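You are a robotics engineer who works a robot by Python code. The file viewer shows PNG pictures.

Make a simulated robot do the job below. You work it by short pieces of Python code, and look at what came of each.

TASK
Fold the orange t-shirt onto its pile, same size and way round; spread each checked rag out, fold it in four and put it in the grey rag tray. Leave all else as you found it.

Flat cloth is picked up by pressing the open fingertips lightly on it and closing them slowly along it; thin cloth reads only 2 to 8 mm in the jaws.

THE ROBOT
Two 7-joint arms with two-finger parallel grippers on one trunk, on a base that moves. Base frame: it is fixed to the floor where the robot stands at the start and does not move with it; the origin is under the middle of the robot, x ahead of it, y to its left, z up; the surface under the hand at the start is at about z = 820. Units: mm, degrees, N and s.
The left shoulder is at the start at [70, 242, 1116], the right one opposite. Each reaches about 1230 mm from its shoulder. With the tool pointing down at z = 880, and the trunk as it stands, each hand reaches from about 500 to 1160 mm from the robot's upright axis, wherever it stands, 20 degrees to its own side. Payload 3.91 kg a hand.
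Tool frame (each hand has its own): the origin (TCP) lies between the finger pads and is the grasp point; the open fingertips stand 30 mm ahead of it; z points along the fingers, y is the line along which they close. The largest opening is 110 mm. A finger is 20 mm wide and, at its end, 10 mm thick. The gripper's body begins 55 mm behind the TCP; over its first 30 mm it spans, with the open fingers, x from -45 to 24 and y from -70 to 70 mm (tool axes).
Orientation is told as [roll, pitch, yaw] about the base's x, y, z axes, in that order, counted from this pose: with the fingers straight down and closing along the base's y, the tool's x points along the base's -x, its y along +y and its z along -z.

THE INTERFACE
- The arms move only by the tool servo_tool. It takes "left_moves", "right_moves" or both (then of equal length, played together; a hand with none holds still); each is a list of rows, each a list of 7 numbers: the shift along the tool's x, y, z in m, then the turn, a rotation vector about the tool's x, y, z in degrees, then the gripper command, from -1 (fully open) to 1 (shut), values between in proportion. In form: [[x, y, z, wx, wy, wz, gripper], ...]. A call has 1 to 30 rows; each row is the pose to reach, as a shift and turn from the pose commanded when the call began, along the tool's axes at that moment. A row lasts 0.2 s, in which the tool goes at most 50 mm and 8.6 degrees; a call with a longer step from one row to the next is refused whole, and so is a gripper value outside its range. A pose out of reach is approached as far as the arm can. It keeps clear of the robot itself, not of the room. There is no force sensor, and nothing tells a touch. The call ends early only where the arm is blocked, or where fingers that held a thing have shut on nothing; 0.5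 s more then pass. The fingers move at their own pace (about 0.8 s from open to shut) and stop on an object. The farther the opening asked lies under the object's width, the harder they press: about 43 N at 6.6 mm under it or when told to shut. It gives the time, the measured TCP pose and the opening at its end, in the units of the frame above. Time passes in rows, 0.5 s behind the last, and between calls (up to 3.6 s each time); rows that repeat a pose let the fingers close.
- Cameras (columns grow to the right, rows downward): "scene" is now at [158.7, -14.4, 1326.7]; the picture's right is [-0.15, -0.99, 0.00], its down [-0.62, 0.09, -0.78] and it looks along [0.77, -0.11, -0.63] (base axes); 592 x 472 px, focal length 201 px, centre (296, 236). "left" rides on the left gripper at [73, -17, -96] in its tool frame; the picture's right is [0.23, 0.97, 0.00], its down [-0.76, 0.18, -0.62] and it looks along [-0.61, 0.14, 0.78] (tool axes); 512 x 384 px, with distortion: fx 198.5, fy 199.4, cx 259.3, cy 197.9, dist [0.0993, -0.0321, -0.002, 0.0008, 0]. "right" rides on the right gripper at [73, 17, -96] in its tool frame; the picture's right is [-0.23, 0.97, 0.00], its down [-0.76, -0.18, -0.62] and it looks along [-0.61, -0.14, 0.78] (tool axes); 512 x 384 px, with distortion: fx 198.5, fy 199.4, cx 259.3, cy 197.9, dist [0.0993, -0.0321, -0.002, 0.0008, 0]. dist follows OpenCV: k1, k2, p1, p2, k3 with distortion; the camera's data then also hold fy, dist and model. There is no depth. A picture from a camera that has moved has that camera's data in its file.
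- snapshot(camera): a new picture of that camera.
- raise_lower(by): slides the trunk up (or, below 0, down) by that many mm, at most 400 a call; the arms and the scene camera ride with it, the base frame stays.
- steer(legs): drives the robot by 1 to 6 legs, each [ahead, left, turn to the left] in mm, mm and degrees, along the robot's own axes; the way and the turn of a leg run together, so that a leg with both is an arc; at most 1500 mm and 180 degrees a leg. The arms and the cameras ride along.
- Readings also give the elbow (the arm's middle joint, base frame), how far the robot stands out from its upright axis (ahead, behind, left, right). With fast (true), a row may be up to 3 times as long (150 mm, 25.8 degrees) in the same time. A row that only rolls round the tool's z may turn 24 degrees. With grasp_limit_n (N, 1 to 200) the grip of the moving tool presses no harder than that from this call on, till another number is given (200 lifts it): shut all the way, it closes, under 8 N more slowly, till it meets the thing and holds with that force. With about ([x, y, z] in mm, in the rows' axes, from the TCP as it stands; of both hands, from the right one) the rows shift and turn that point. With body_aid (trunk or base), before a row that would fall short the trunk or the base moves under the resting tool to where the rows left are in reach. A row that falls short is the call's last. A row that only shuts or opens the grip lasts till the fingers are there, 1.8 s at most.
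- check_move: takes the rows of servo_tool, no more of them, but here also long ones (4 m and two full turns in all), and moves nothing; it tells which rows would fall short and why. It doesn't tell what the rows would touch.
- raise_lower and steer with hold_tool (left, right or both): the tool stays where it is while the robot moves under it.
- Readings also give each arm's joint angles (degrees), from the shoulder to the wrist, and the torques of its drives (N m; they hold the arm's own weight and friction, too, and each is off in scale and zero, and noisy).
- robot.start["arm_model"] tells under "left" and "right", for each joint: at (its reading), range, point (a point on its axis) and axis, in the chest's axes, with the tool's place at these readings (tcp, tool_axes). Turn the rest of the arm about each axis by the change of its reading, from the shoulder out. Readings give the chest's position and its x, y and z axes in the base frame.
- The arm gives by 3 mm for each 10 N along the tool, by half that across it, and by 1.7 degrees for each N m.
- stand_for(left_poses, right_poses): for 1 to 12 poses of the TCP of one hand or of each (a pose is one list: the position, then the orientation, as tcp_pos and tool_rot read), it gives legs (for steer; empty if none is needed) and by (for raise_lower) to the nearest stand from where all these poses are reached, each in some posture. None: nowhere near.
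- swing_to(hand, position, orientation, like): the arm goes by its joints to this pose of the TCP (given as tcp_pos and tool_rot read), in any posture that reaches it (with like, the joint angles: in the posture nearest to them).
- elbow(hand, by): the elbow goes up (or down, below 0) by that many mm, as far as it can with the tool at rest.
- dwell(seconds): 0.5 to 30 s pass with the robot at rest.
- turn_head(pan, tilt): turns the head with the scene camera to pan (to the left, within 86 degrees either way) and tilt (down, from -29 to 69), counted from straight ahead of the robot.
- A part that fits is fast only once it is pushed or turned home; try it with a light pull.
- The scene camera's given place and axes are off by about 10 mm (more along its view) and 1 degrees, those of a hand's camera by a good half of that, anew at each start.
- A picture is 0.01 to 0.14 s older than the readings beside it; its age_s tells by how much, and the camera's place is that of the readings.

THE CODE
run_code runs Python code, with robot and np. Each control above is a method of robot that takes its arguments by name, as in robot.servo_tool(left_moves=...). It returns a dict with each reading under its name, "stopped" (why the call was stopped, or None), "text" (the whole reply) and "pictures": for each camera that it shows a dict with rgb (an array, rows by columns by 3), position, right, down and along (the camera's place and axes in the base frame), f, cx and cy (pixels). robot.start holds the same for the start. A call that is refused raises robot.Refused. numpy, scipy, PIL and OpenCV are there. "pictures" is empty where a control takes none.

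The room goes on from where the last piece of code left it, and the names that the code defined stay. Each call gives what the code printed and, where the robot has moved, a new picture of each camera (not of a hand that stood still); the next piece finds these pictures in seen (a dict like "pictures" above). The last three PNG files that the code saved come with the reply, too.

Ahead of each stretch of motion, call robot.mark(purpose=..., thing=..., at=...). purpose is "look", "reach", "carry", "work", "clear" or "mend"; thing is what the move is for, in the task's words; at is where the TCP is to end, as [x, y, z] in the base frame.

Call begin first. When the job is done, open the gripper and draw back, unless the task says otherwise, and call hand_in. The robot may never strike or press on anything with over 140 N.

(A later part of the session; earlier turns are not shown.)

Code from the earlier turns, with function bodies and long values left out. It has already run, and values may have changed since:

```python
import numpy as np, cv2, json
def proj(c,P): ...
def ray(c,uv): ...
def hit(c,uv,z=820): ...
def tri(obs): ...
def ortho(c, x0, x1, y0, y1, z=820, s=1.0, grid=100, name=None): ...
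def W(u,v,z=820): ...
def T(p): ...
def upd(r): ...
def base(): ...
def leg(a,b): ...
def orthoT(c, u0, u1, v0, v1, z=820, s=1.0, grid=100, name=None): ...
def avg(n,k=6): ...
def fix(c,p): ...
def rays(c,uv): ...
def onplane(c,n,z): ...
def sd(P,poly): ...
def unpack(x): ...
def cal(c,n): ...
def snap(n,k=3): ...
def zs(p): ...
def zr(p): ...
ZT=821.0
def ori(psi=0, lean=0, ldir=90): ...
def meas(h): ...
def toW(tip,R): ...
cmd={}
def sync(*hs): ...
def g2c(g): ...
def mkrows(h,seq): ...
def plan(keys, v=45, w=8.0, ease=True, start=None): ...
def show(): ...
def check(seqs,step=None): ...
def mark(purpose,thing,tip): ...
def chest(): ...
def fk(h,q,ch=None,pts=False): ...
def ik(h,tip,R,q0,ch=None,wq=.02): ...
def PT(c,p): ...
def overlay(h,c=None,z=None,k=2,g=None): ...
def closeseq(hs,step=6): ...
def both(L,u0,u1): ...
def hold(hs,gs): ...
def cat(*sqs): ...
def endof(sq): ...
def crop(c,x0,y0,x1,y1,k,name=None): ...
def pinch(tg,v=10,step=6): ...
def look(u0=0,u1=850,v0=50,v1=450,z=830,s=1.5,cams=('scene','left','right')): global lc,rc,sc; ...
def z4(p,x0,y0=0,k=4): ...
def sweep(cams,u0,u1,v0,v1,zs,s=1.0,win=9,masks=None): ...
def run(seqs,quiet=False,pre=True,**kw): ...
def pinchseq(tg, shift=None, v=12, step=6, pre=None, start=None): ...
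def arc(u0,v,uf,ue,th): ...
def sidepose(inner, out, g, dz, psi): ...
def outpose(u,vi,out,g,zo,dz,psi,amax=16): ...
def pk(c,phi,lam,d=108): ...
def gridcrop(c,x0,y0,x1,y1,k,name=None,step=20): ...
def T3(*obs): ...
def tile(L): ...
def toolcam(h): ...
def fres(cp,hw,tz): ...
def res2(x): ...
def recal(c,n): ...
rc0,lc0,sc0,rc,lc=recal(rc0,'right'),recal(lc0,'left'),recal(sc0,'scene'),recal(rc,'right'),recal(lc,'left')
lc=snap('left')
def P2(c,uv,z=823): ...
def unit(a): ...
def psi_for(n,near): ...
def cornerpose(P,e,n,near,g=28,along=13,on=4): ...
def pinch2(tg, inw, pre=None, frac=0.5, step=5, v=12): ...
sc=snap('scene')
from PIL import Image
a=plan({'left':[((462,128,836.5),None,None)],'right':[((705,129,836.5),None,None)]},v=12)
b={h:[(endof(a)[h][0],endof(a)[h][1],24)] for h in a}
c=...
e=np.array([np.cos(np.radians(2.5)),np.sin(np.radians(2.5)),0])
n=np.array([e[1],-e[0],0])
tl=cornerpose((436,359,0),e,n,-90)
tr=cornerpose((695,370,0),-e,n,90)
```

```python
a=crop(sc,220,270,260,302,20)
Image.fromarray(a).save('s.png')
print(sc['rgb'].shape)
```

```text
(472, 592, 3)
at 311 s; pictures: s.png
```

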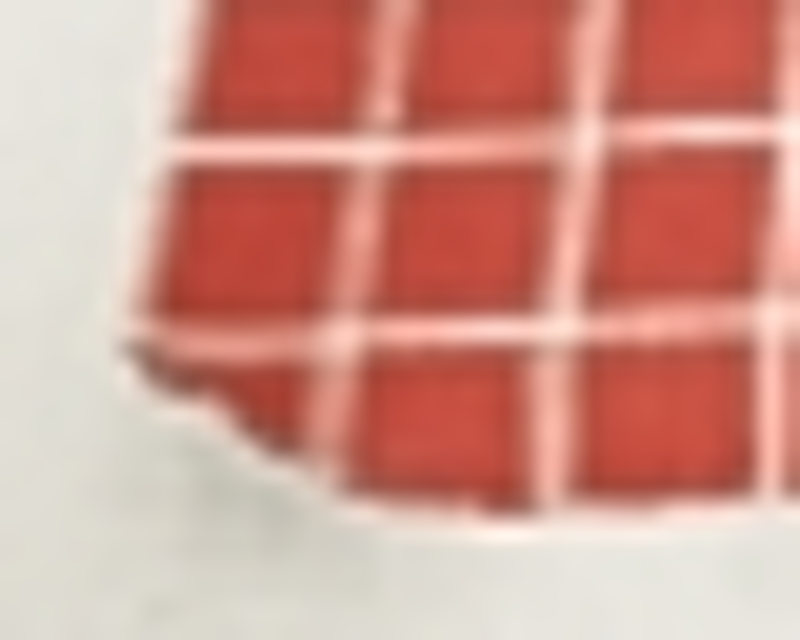

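```python
show()
lc=snap('left');rc=snap('right')
PL=P2(lc,(237,126),822.5);PR=P2(rc,(291.5,135),822.5);print(PL,PR,np.linalg.norm(PL-PR))
a=overlay('left',lc,k=3)[240:600,540:1080];b=overlay('right',rc,k=3)[300:660,540:1080]
Image.fromarray(np.hstack([a,b])).save('b.png')
```

```text
left tip [449.6 340.8 864.9] err [-0.2 -0.8 -0.1] ang 0.1 gap 28.0 q [  75   50 -104  102   74  -67  -31] tq [38.06, 5.43, 21.63, 4.78]
right tip [682.9 351.3 864.6] err [ 0.1 -0.1 -0.4] ang 0.1 gap 28.0 q [  82   20 -113   93   79  -65  -15] tq [54.87, 0.41, 21.23, 5.92]
t 311.2 chest z 1400.4 base [ 725.1 -380.3   90.2]
[438.  315.7 822.5] [679.1 323.  822.5] 241.21023097681527
at 311 s; pictures: b.png
```

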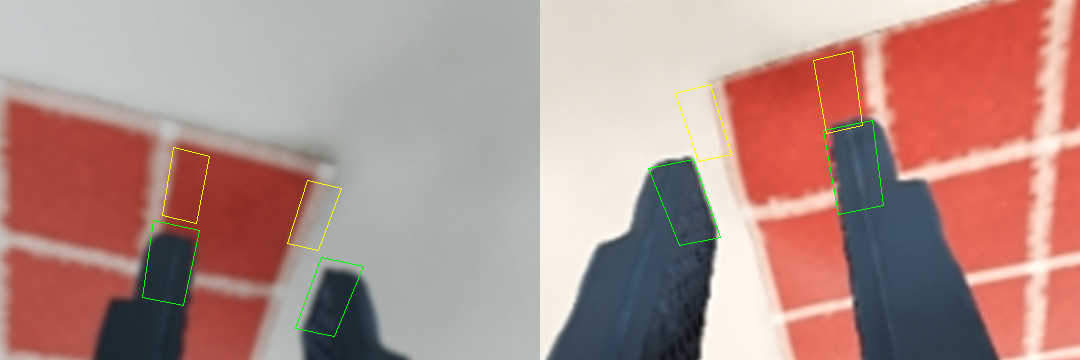

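```python
PL=P2(lc,z4((335,160),180,80,3),822.5);PR=P2(rc,z4((712-540,81),180,100,3),822.5);print(PL,PR,np.linalg.norm(PL-PR))
e=unit(PR-PL);n=np.array([e[1],-e[0],0])
tl=cornerpose(PL,e,n,-90,g=28,along=14,on=5.5);tr=cornerpose(PR,-e,n,90,g=28,along=14,on=5.5)
print(tl[0],tr[0])
mark('reach','red checked rag: far corners',tl[0])
run(pinch2({'left':tl,'right':tr},{'left':n,'right':n},pre=14))
lc=snap('left');rc=snap('right')
Image.fromarray(np.hstack([crop(lc,160,80,380,280,3),crop(rc,140,80,360,280,3)])).save('b.png')
```

```text
[431.4 359.5 822.5] [693.5 364.8 822.5] 262.2249718729533
[445.7 340.3 820. ] [679.9 345.1 820. ]
9 rows
left tip [445.9 335.  821.2] err [0.  0.1 1.2] ang 0.1 gap 0.0 q [  73   49 -106  100   72  -64  -32] tq [34.44, 7.18, 18.13, 6.3]
right tip [679.7 339.6 821.1] err [-0.3  0.   1.1] ang 0.0 gap 0.0 q [  79   19 -114   91   77  -63  -13] tq [50.58, 1.31, 17.9, 6.79]
t 313.1 chest z 1400.4 base [ 725.1 -380.2   90.2]
at 313 s; pictures: scene, right, left, b.png
```

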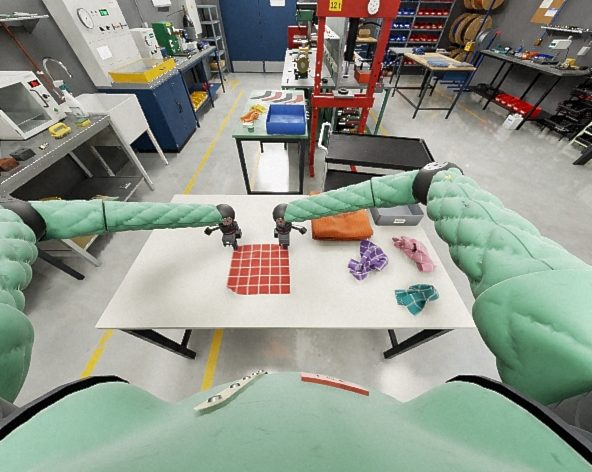

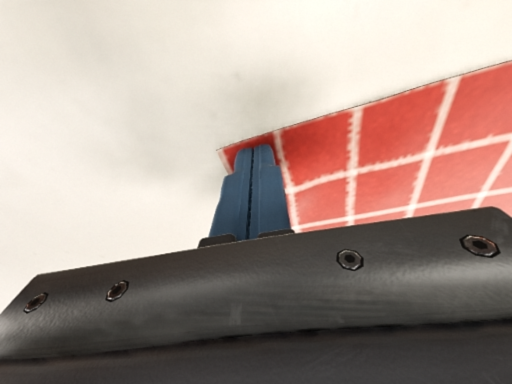

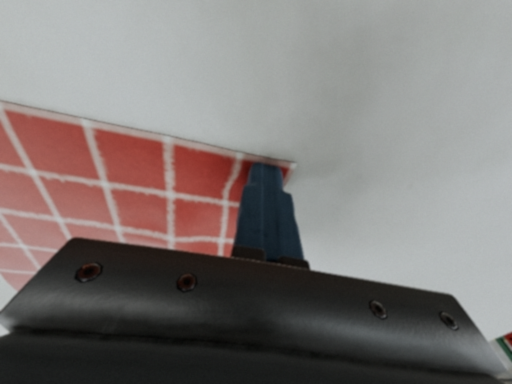

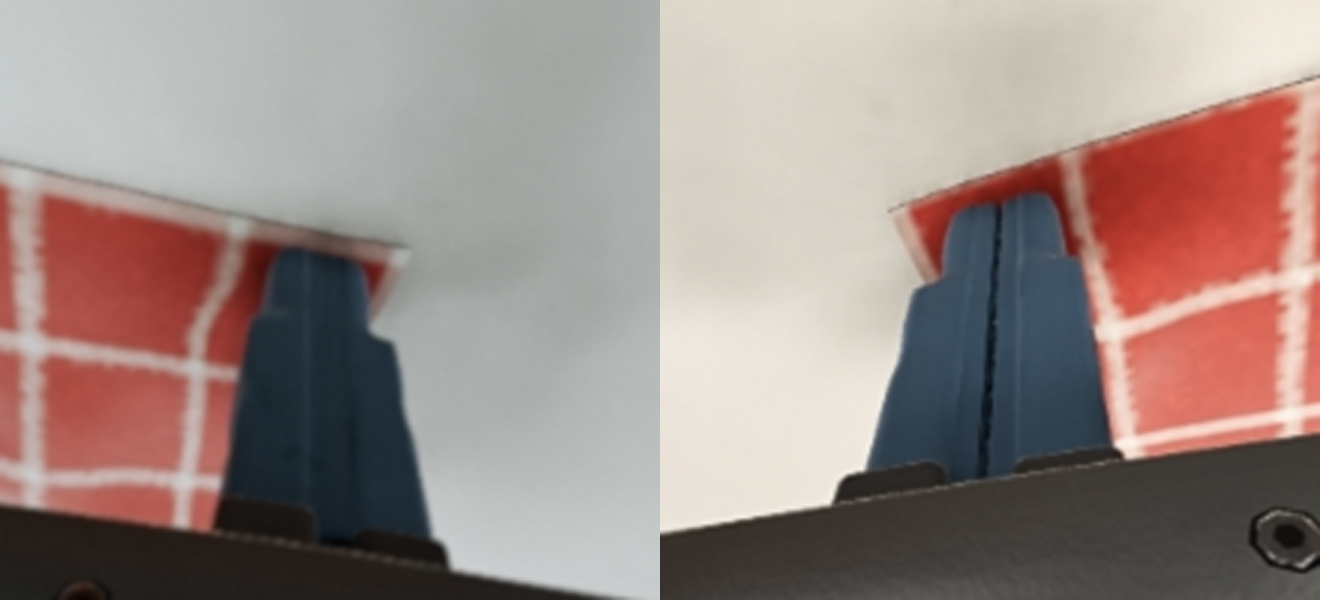

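```python
PL=P2(lc,z4((411,248),160,80,3),822.5);PR=P2(rc,z4((888-660,210),140,80,3),822.5);print(PL,PR)
PL=np.array([431.4,359.5,822.5]);PR=np.array([693.5,364.8,822.5])
tl=list(cornerpose(PL,e,n,-90,g=48,along=13,on=5));tr=list(cornerpose(PR,-e,n,90,g=48,along=13,on=5))
tl[0][2]=tr[0][2]=ZT-2.3
mark('mend','red checked rag: far corners, pinch anew',tl[0])
up={h:[(cmd[h][0]+[0,0,9],cmd[h][1],0),(t[0]+[0,0,13],t[1],48)] for h,t in (('left',tl),('right',tr))}
run(up,quiet=True)
run(pinch2({'left':tuple(tl),'right':tuple(tr)},{'left':n,'right':n},pre=None,step=5))
lc=snap('left');rc=snap('right')
Image.fromarray(np.hstack([crop(lc,160,80,380,280,3),crop(rc,140,80,360,280,3)])).save('b.png')
```

```text
[431.  354.  822.5] [693.5 362.1 822.5]
13 rows
left tip [445.2 321.2 821.1] err [0.  1.  2.4] ang 0.4 gap 2.8 q [  72   50 -106  102   70  -64  -31] tq [33.31, 8.34, 17.46, 5.5]
right tip [680.8 325.4 821. ] err [-0.5  0.4  2.3] ang 0.1 gap 2.8 q [  79   19 -115   93   76  -63  -11] tq [48.4, 1.04, 16.68, 7.26]
t 316.8 chest z 1400.8 base [ 725.1 -380.2   90.2]
at 317 s; pictures: scene, right, left, b.png
```

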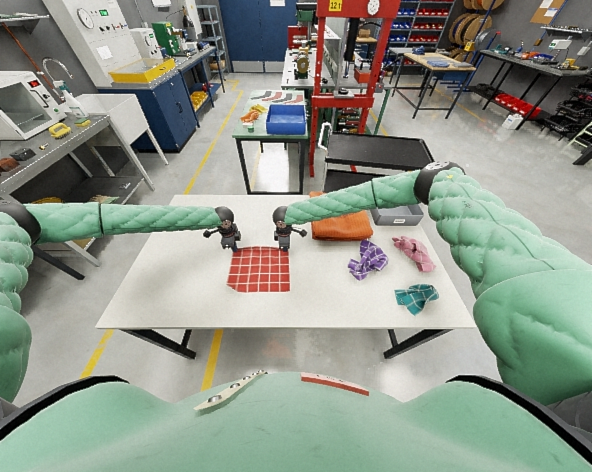

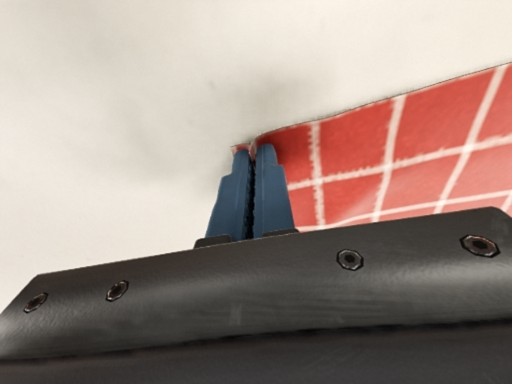

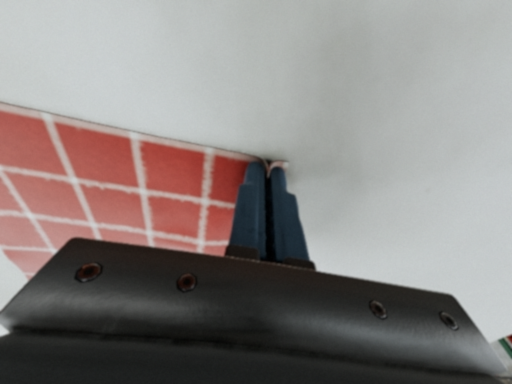

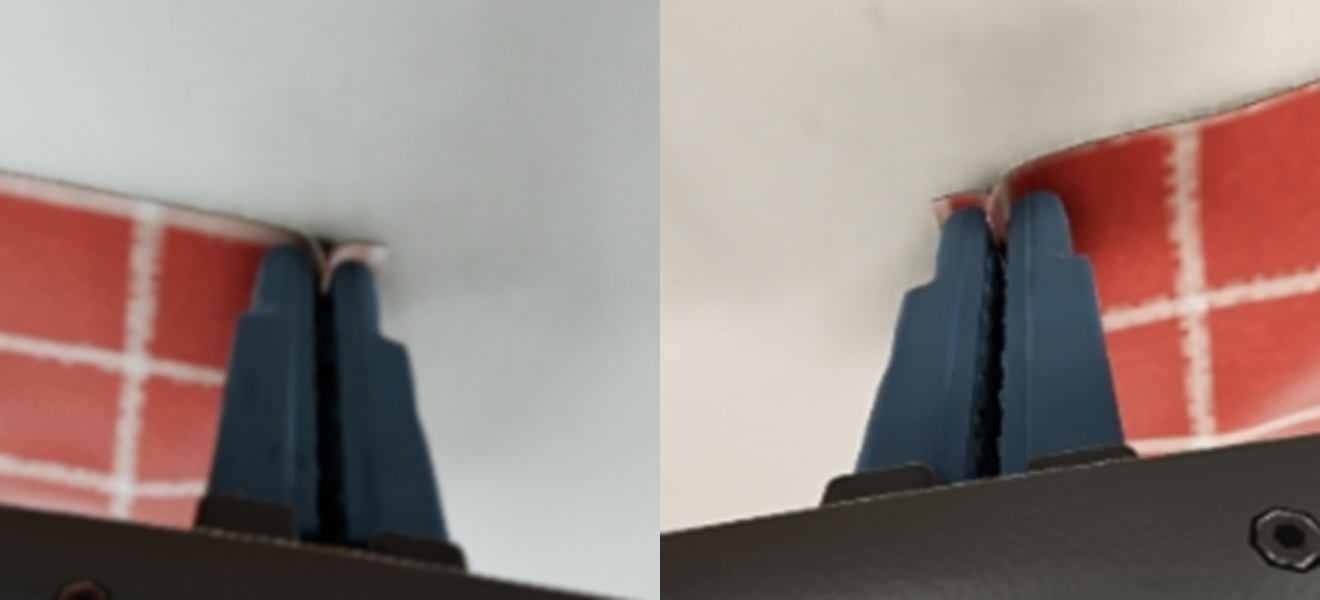

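```python
mark('work','red checked rag: spread it out flat',cmd['left'][0]+[25,100,18])
sq=plan({h:[(cmd[h][0]+[3,12,12],None,None),(cmd[h][0]+[25,100,18],None,None)] for h in ('left','right')},v=20)
run(sq)
look(400,820,120,520,z=823,s=1.4)
```

```text
7 rows
left tip [470.6 419.4 836.4] err [ 0.4 -0.9 -0.3] ang 0.2 gap 2.8 q [  74   42 -104   90   77  -65  -37] tq [44.33, 5.53, 21.59, 4.43]
right tip [706.5 425.5 836.8] err [0.2 0.5 0.1] ang 0.2 gap 2.8 q [  80   18 -112   82   83  -63  -24] tq [57.46, 0.38, 20.13, 5.52]
t 318.6 chest z 1400.4 base [ 725.1 -380.3   90.2]
at 319 s; pictures: scene, right, left, a.png
```

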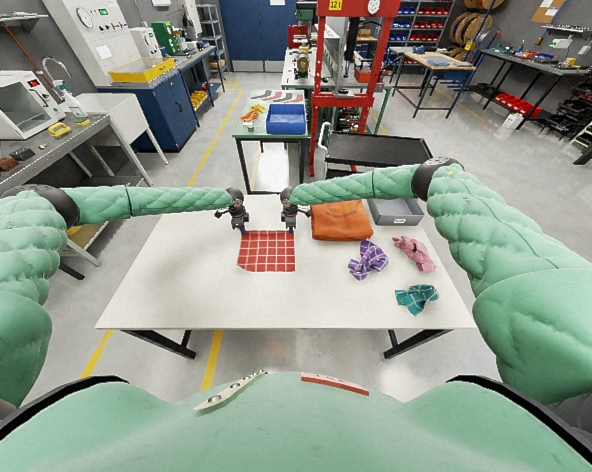

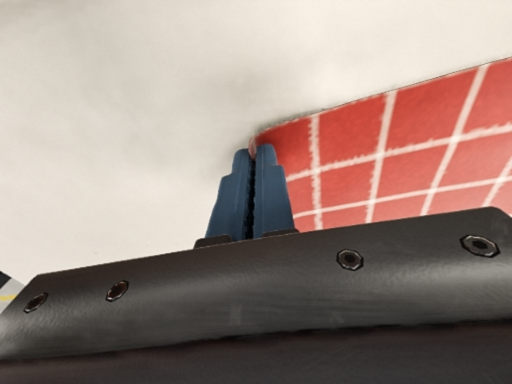

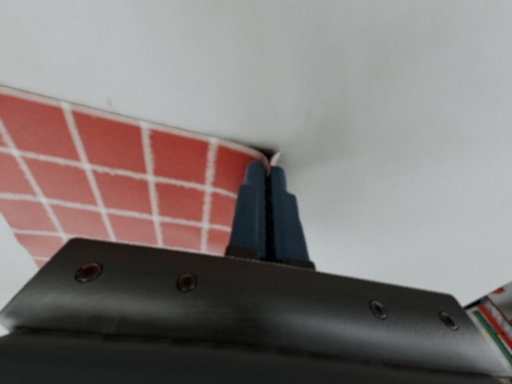

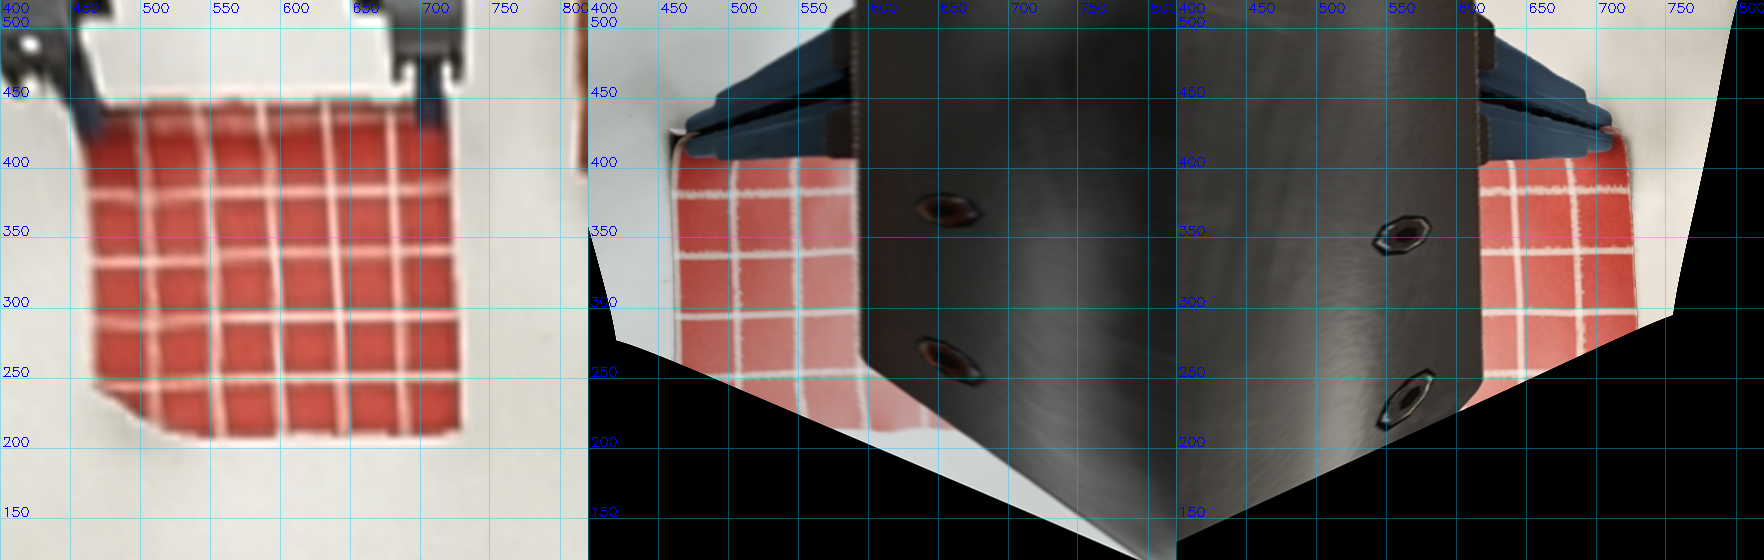

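```python
show()
ims=[snap('scene')['rgb'].astype(float) for _ in range(4)]
sc=snap('scene');m=dict(sc);m['rgb']=np.mean(ims,0).round().astype(np.uint8)
a=crop(m,230,252,266,280,22)
Image.fromarray(a).save('s.png')
```

```text
left tip [470.6 419.4 836.4] err [ 0.4 -0.9 -0.3] ang 0.2 gap 2.8 q [  74   42 -104   90   77  -65  -37] tq [44.33, 5.53, 21.59, 4.43]
right tip [706.5 425.5 836.8] err [0.2 0.5 0.1] ang 0.2 gap 2.8 q [  80   18 -112   82   83  -63  -24] tq [57.46, 0.38, 20.13, 5.52]
t 318.6 chest z 1400.4 base [ 725.1 -380.3   90.2]
at 319 s; pictures: s.png
```

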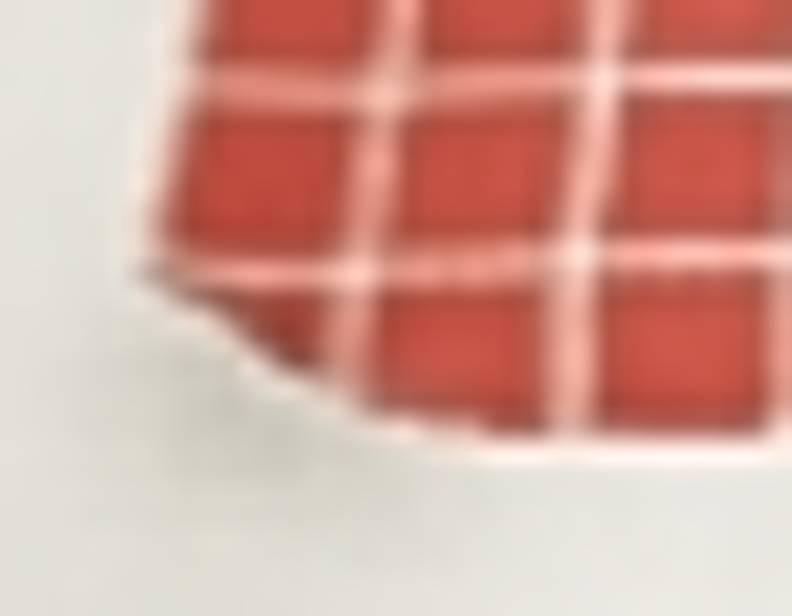

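```python
L0=cmd['left'][0].copy();R0_=cmd['right'][0].copy()
mark('work','red checked rag: first fold',(473,262,840))
sq=plan({'left':[((471,398,876),ori(-89,2,90),None),((472,345,900),ori(-89,8,90),None)],'right':[((706.5,403,876),ori(91,2,90),None),((707.5,349,900),ori(91,8,90),None)]},v=24)
run(sq)
lc=snap('left');crop(lc,0,40,256,300,4,'b.png')
```

```text
6 rows
left tip [472.  344.3 900.3] err [-0.  -0.7  0.3] ang 0.2 gap 2.8 q [  77   51 -104  108   66  -66  -25] tq [38.68, 5.64, 22.65, 6.11]
right tip [707.6 349.  899.9] err [ 0.1  0.  -0.1] ang 0.3 gap 2.8 q [  85   23 -115  101   71  -64   -6] tq [53.39, 0.75, 20.81, 5.72]
t 321.1 chest z 1400.7 base [ 725.1 -380.3   90.2]
at 321 s; pictures: scene, right, left, b.png
```

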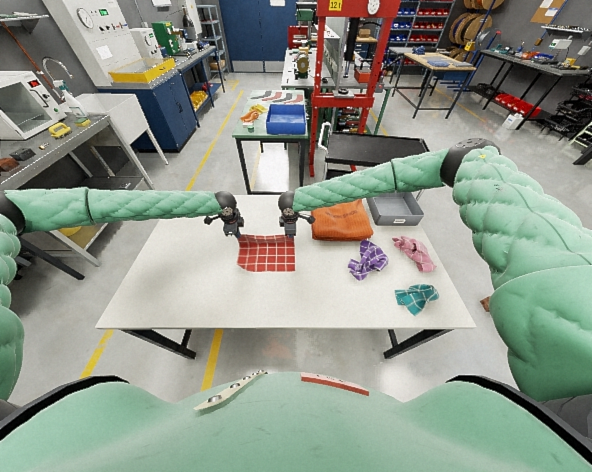

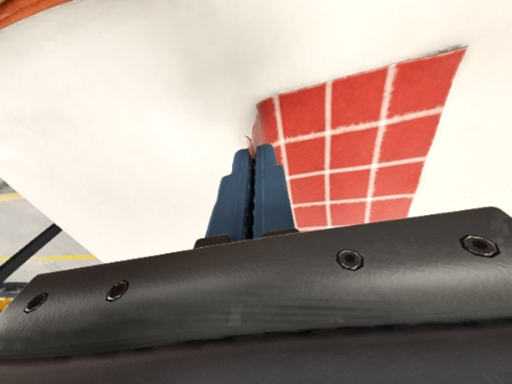

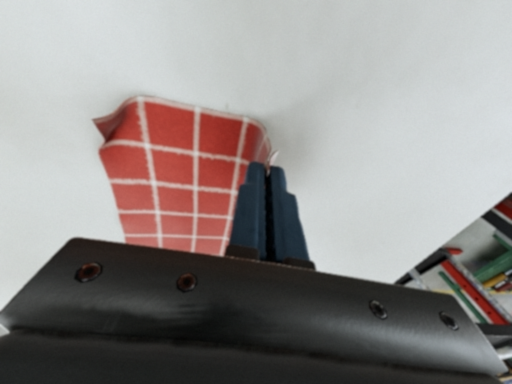

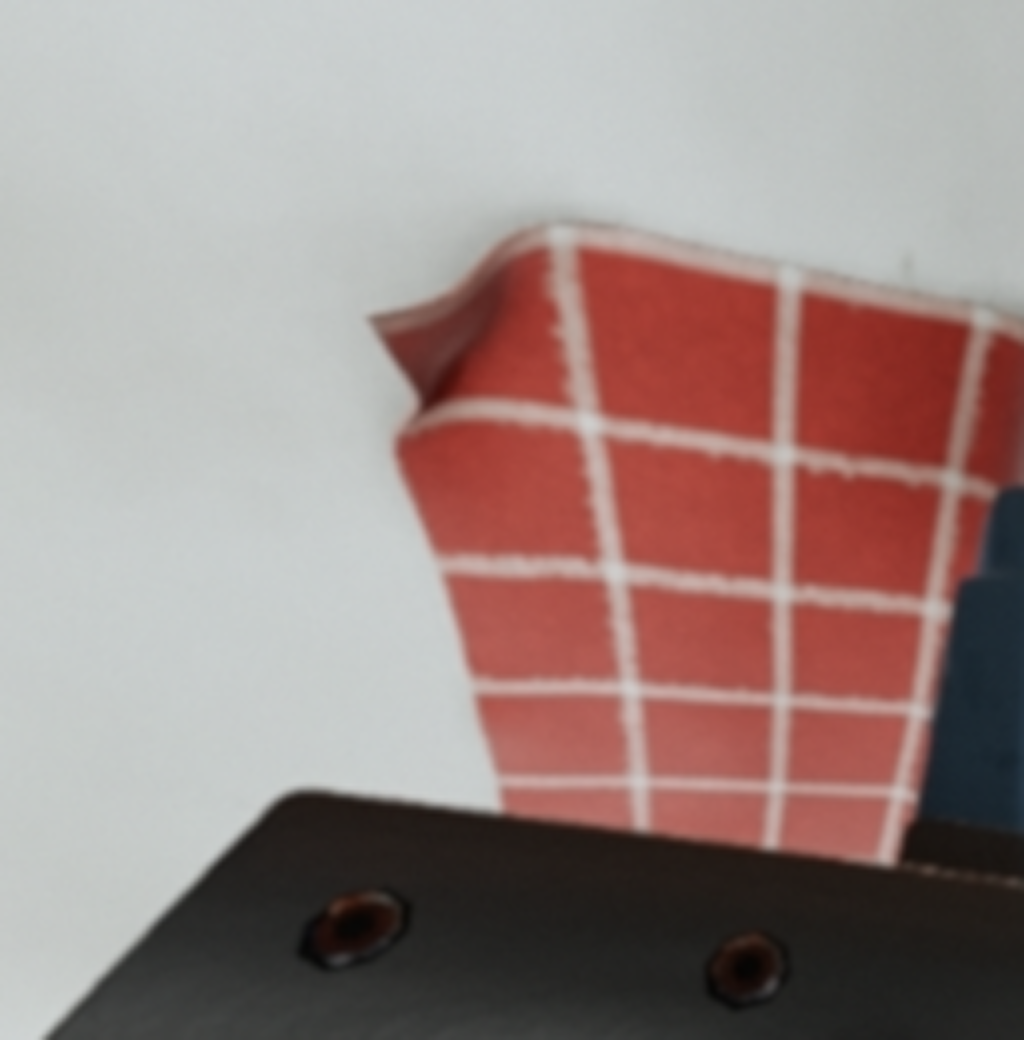

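```python
look(420,780,170,450,z=823,s=1.6)
print(P2(lc,z4((560,224),0,40),823),P2(lc,z4((790,265),0,40),823),P2(lc,z4((440,565),0,40),823),P2(lc,z4((475,685),0,40),823))
print(P2(rc,(467,45),823),P2(rc,(443,113),823),P2(rc,(392,63),823))
```

```text
[464.8 248.  823. ] [461.7 292.1 823. ] [556.3 211.1 823. ] [599.2 212.4 823. ]
[731.1 209.6 823. ] [687.3 209.8 823. ] [730.6 252.9 823. ]
at 321 s; pictures: a.png
```

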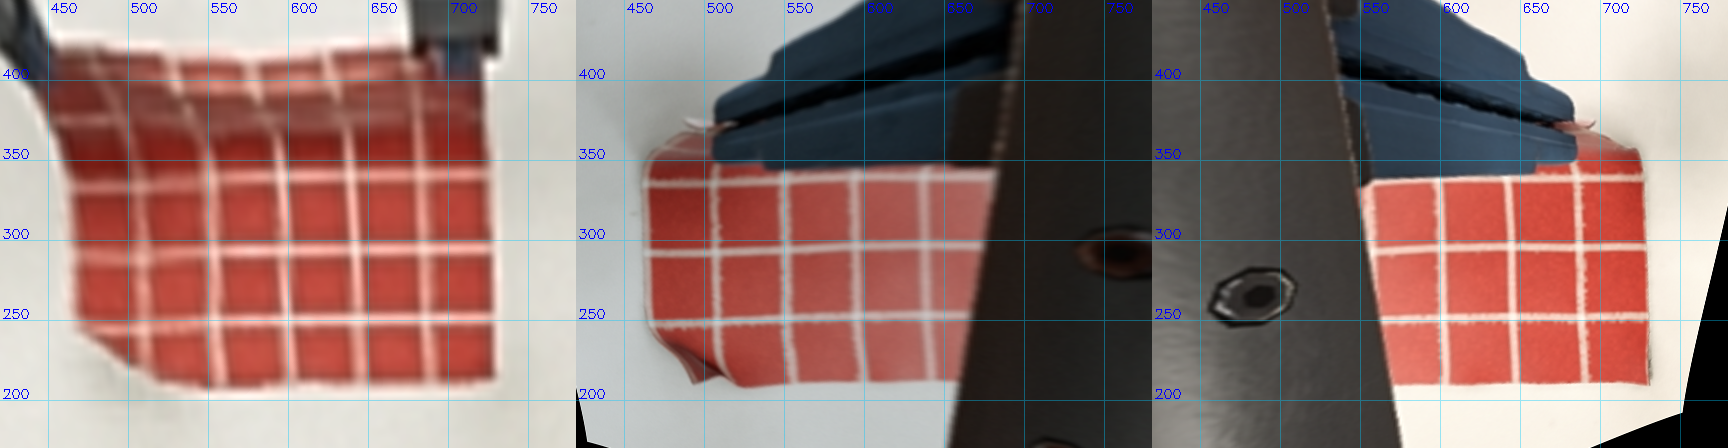

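```python
sq=plan({'left':[((475,292,882),ori(-89,26,91),None),((479,253,841),ori(-89,42,91),None)],'right':[((711,296,882),ori(91,26,91),None),((716,257,841),ori(91,42,91),None)]},v=22)
run(sq)
look(420,780,170,450,z=826,s=1.6)
Image.fromarray(np.hstack([crop(lc,160,60,420,280,3),crop(rc,100,60,360,280,3)])).save('b.png')
```

```text
8 rows
left tip [478.  252.6 841. ] err [-1.  -0.4  0. ] ang 0.1 gap 2.8 q [  61   56 -108  123    4  -66    9] tq [28.03, 11.71, 17.76, 10.88]
right tip [715.9 256.4 840.9] err [-0.1 -0.6 -0.1] ang 0.3 gap 2.8 q [  76   23 -124  116   16  -78   29] tq [46.65, 1.27, 17.58, 10.28]
t 323.7 chest z 1400.5 base [ 725.1 -380.3   90.2]
at 326 s; pictures: scene, right, left, a.png, b.png
```

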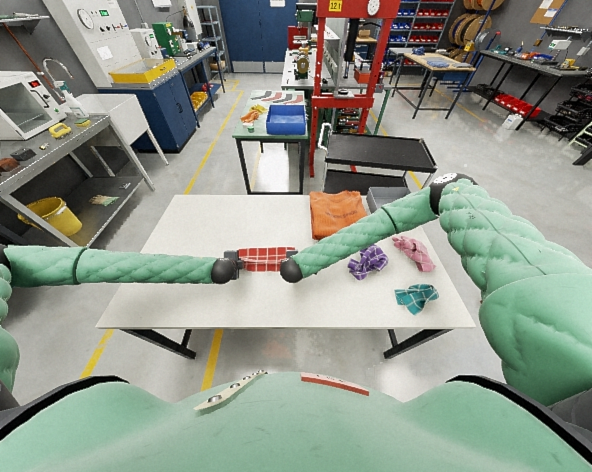

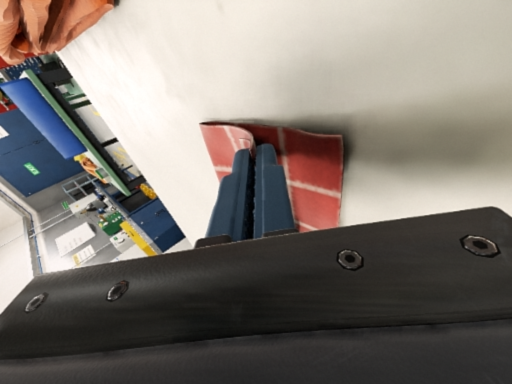

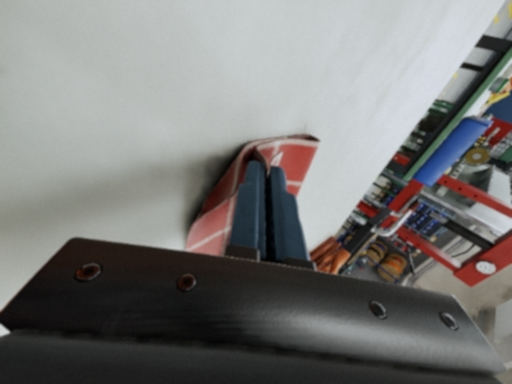

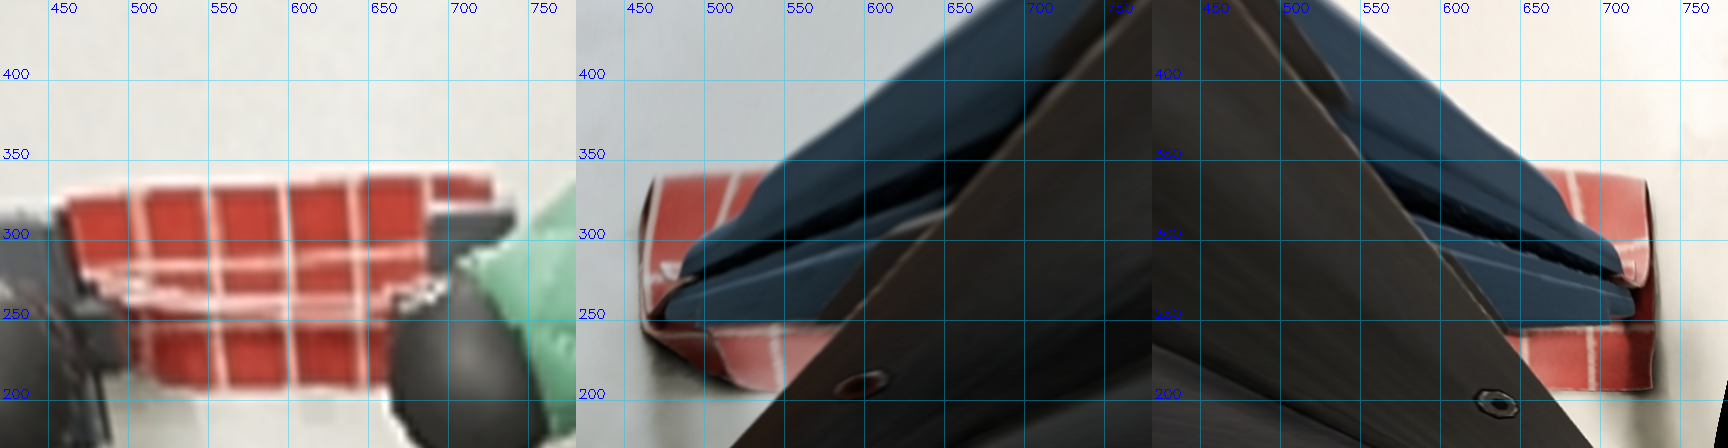

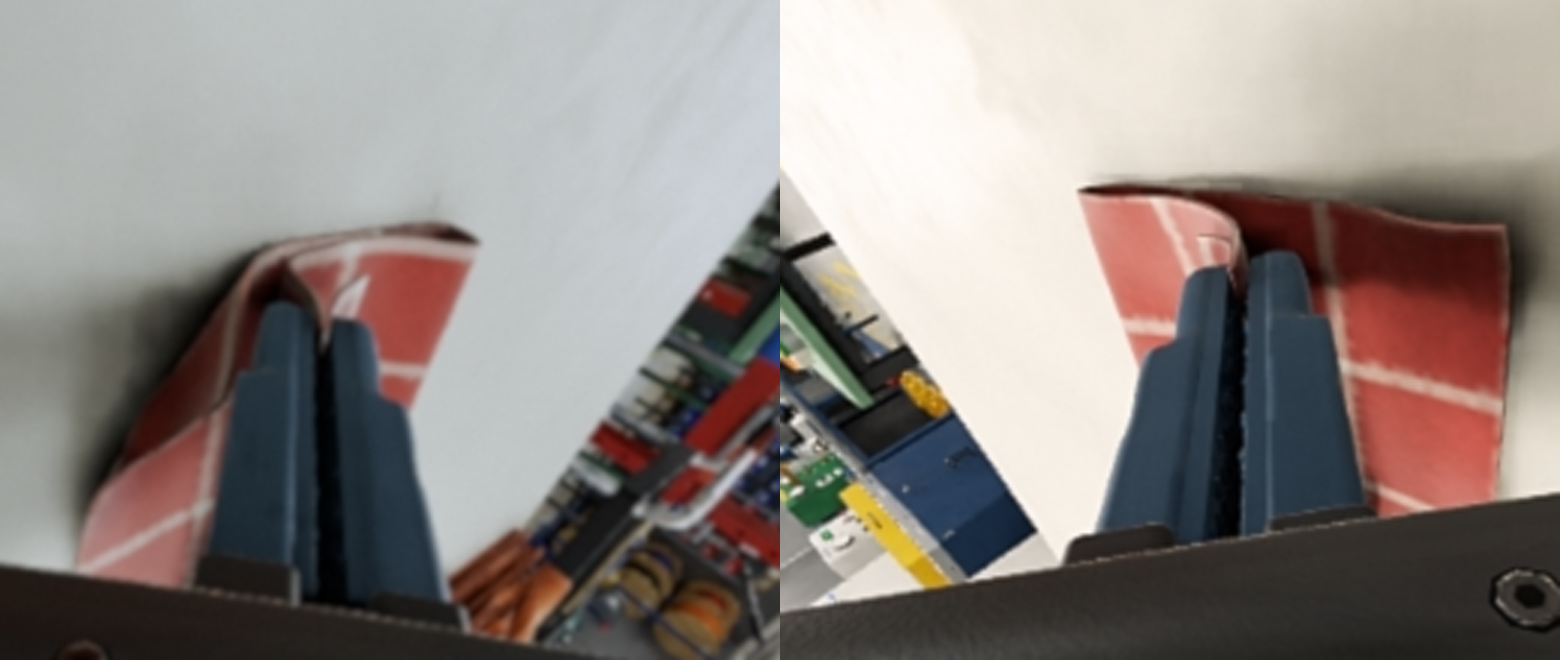

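```python
mark('clear','red checked rag',(470,165,880))
b=hold(['left','right'],[22])
c=plan({'left':[((478,236,835),ori(-89,26,91),22),((474,190,833),ori(-89,20,91),22),((470,170,885),ori(-89,8,91),22)],'right':[((717,240,835),ori(91,26,91),22),((719,194,833),ori(91,20,91),22),((722,174,885),ori(91,8,91),22)]},v=[14,16,25],start=endof(b))
run(cat(b,c))
look(420,780,150,400,z=826,s=1.6)
```

```text
10 rows
left tip [468.9 169.9 885.1] err [-1.1 -0.1  0.1] ang 0.1 gap 22.0 q [  72   59 -109  127   52  -68  -11] tq [27.9, 7.33, 18.1, 8.61]
right tip [721.8 173.7 885. ] err [-0.2 -0.3 -0. ] ang 0.1 gap 21.6 q [  83   26 -119  120   57  -68   13] tq [46.12, 0.82, 18.49, 9.25]
t 329.8 chest z 1401.2 base [ 725.1 -380.3   90.2]
at 330 s; pictures: scene, right, left, a.png
```

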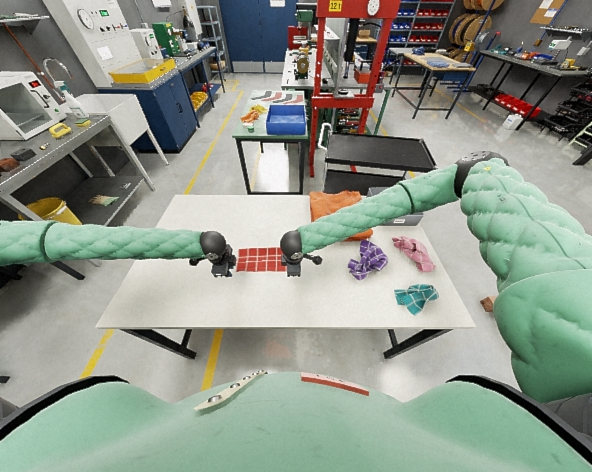

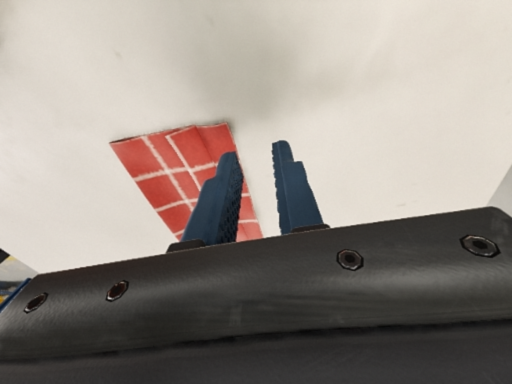

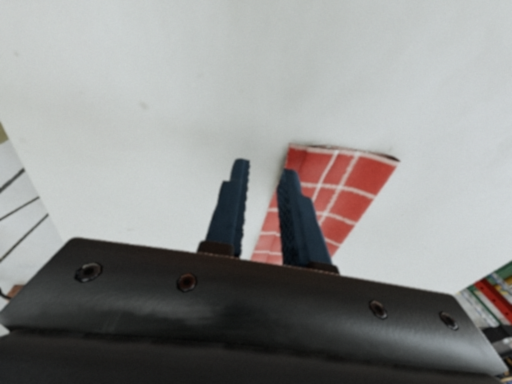

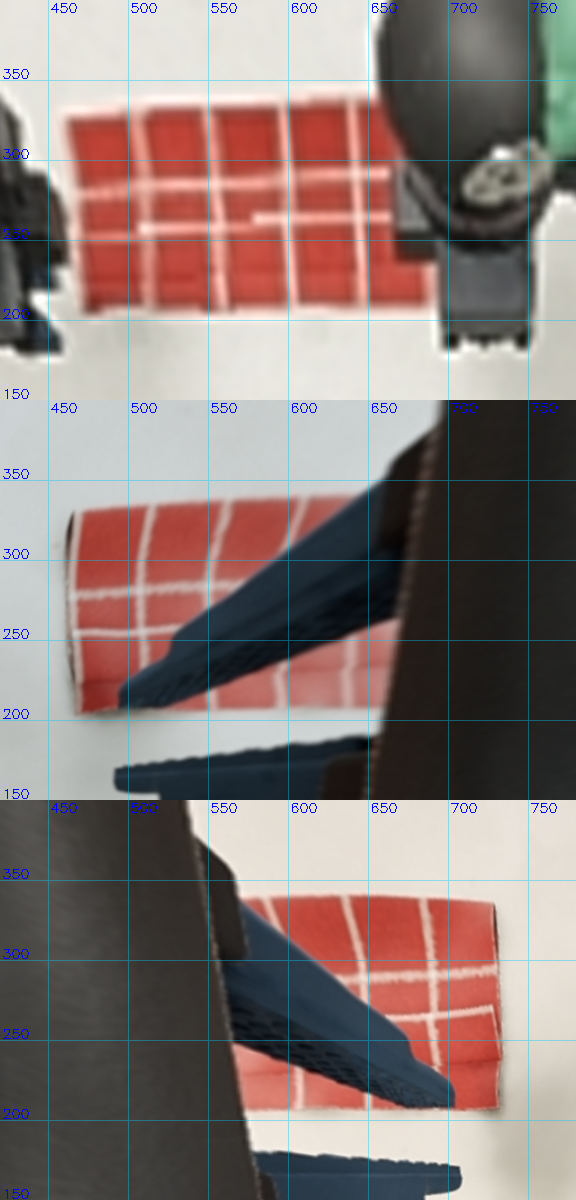

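```python
Image.fromarray(np.hstack([crop(lc,270,125,410,245,6),crop(rc,100,105,240,225,6)])).save('b.png')
crop(sc,230,240,300,280,14,'s.png')
```

```text
at 330 s; pictures: b.png, s.png
```

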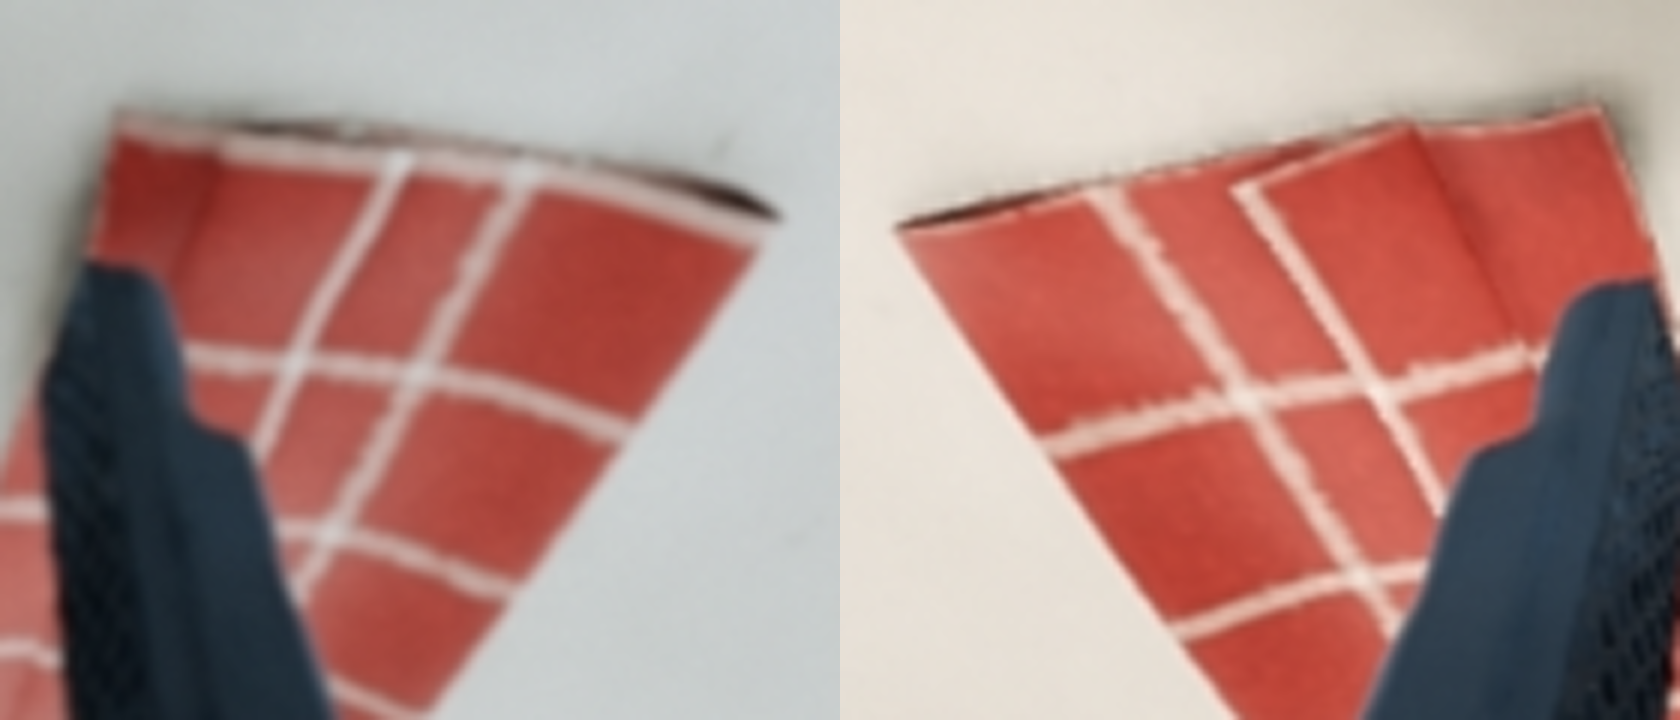

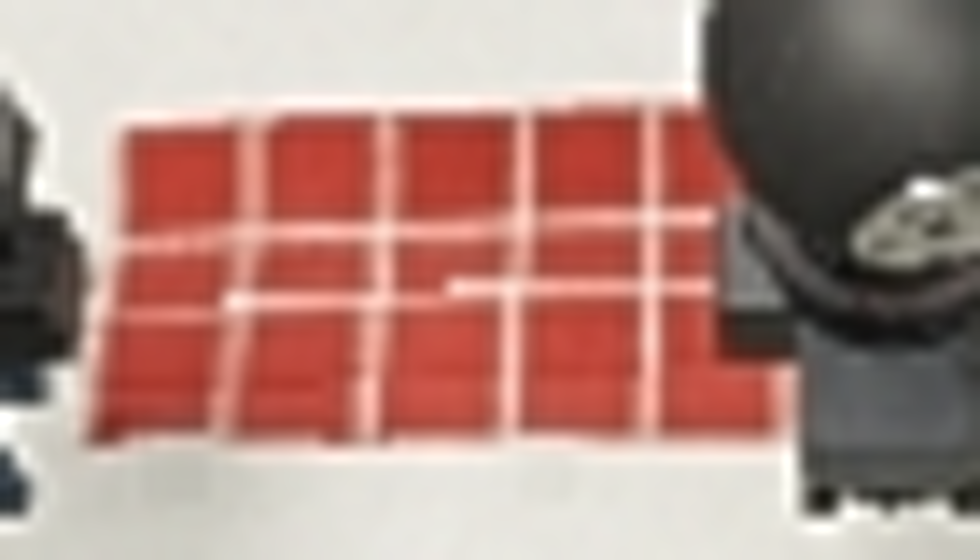

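```python
mark('mend','red checked rag: turned-back edge',(485,243,829))
sq=plan({'left':[((482,232,868),ori(-87,0,91),44),((485,243,829),ori(-87,0,91),44)],'right':[((716,244,868),ori(93,0,91),44),((716,255,829.5),ori(93,0,91),44)]},v=[30,14])
run(sq)
lc=snap('left');rc=snap('right')
Image.fromarray(np.hstack([overlay('left',lc,z=826,k=5)[550:1150,900:1800],overlay('right',rc,z=826,k=5)[500:1100,800:1700]])).save('b.png')
```

```text
7 rows
left tip [484.6 242.4 828.6] err [-0.4 -0.6 -0.4] ang 0.1 gap 44.0 q [  72   51 -108  112   65  -66  -19] tq [35.4, 7.38, 20.05, 7.77]
right tip [716.  255.  829.4] err [ 0.   0.  -0.1] ang 0.2 gap 43.6 q [  80   24 -118  104   71  -62   -5] tq [51.27, 1.71, 19.58, 8.27]
t 331.7 chest z 1400.4 base [ 725.1 -380.2   90.2]
at 332 s; pictures: scene, right, left, b.png
```

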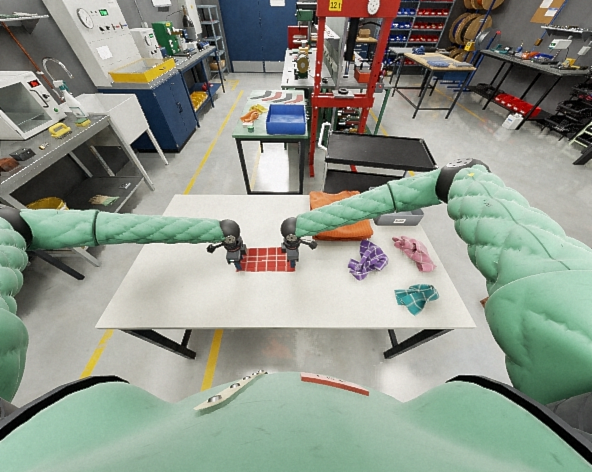

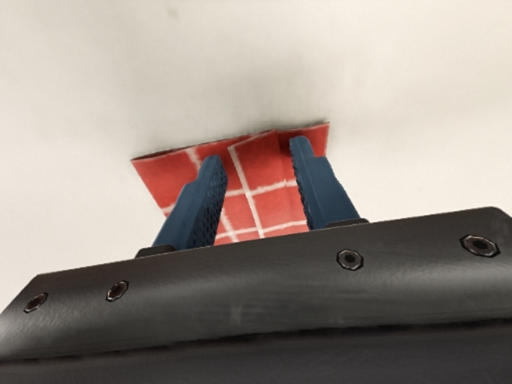

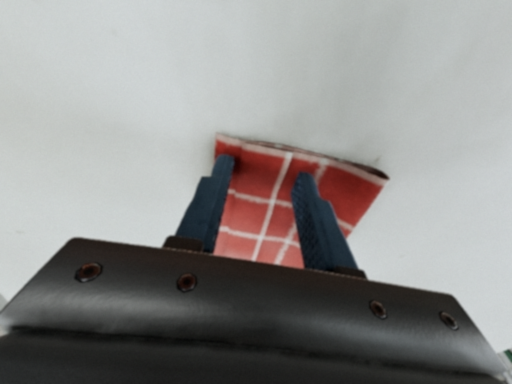

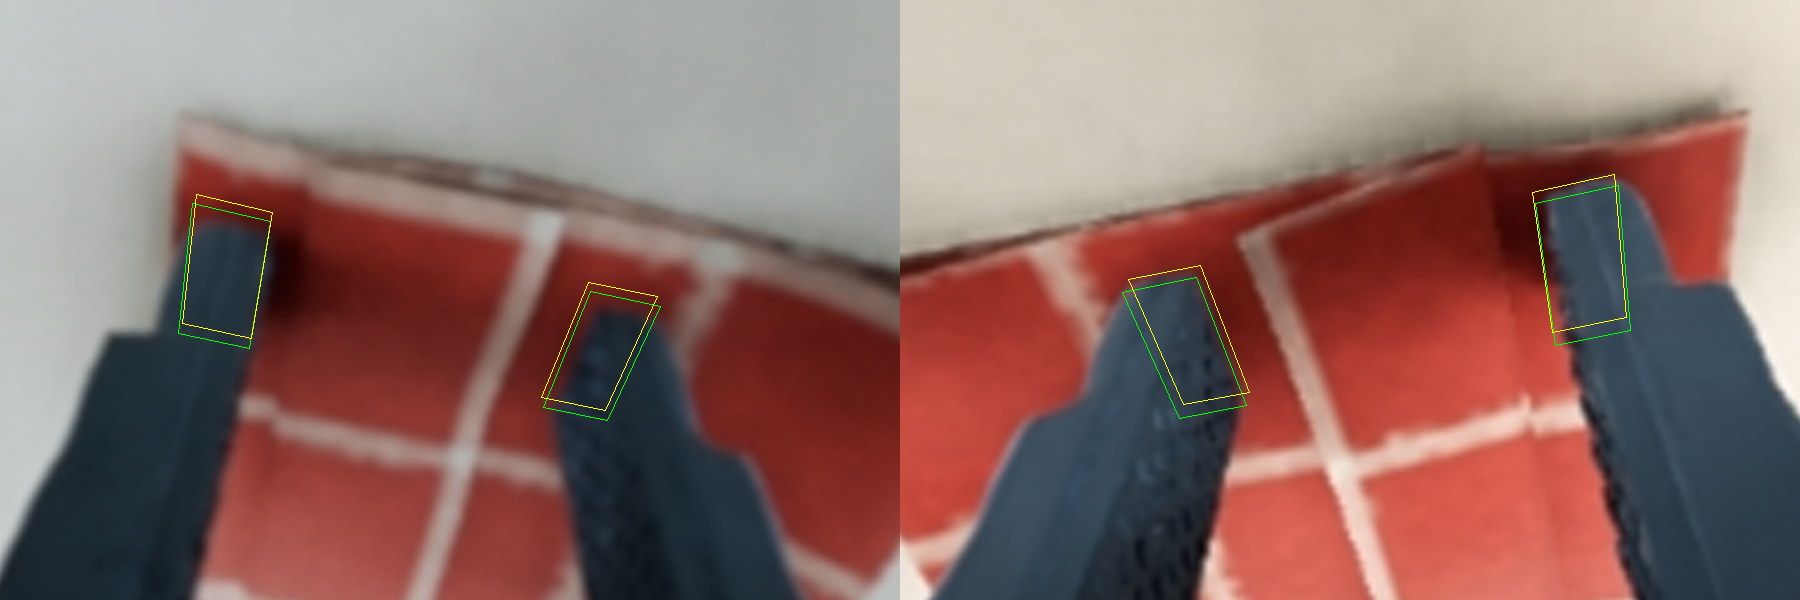

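```python
S={h:cmd[h][0].copy() for h in cmd}
arc=[(-8,-1),(-13,6),(-20,14),(-30,18),(-42,16)]
sq=plan({h:[(S[h]+[0,dv,dz],None,None) for dv,dz in arc] for h in ('left','right')},v=7)
run(sq)
lc=snap('left');rc=snap('right')
Image.fromarray(np.hstack([crop(lc,180,110,400,260,4),crop(rc,120,100,340,250,4)])).save('b.png')
sc=snap('scene');crop(sc,225,235,305,285,12,'s.png')
```

```text
9 rows
left tip [484.7 200.6 845.1] err [-0.3 -0.4  0.1] ang 0.1 gap 44.0 q [  72   53 -109  118   62  -67  -15] tq [32.12, 6.52, 19.35, 8.1]
right tip [715.8 213.2 845.3] err [-0.2  0.2 -0.2] ang 0.2 gap 43.6 q [  81   25 -118  110   69  -63    0] tq [49.27, 1.03, 19.38, 8.13]
t 333.7 chest z 1401.0 base [ 725.1 -380.2   90.2]
at 334 s; pictures: scene, right, left, b.png, s.png
```

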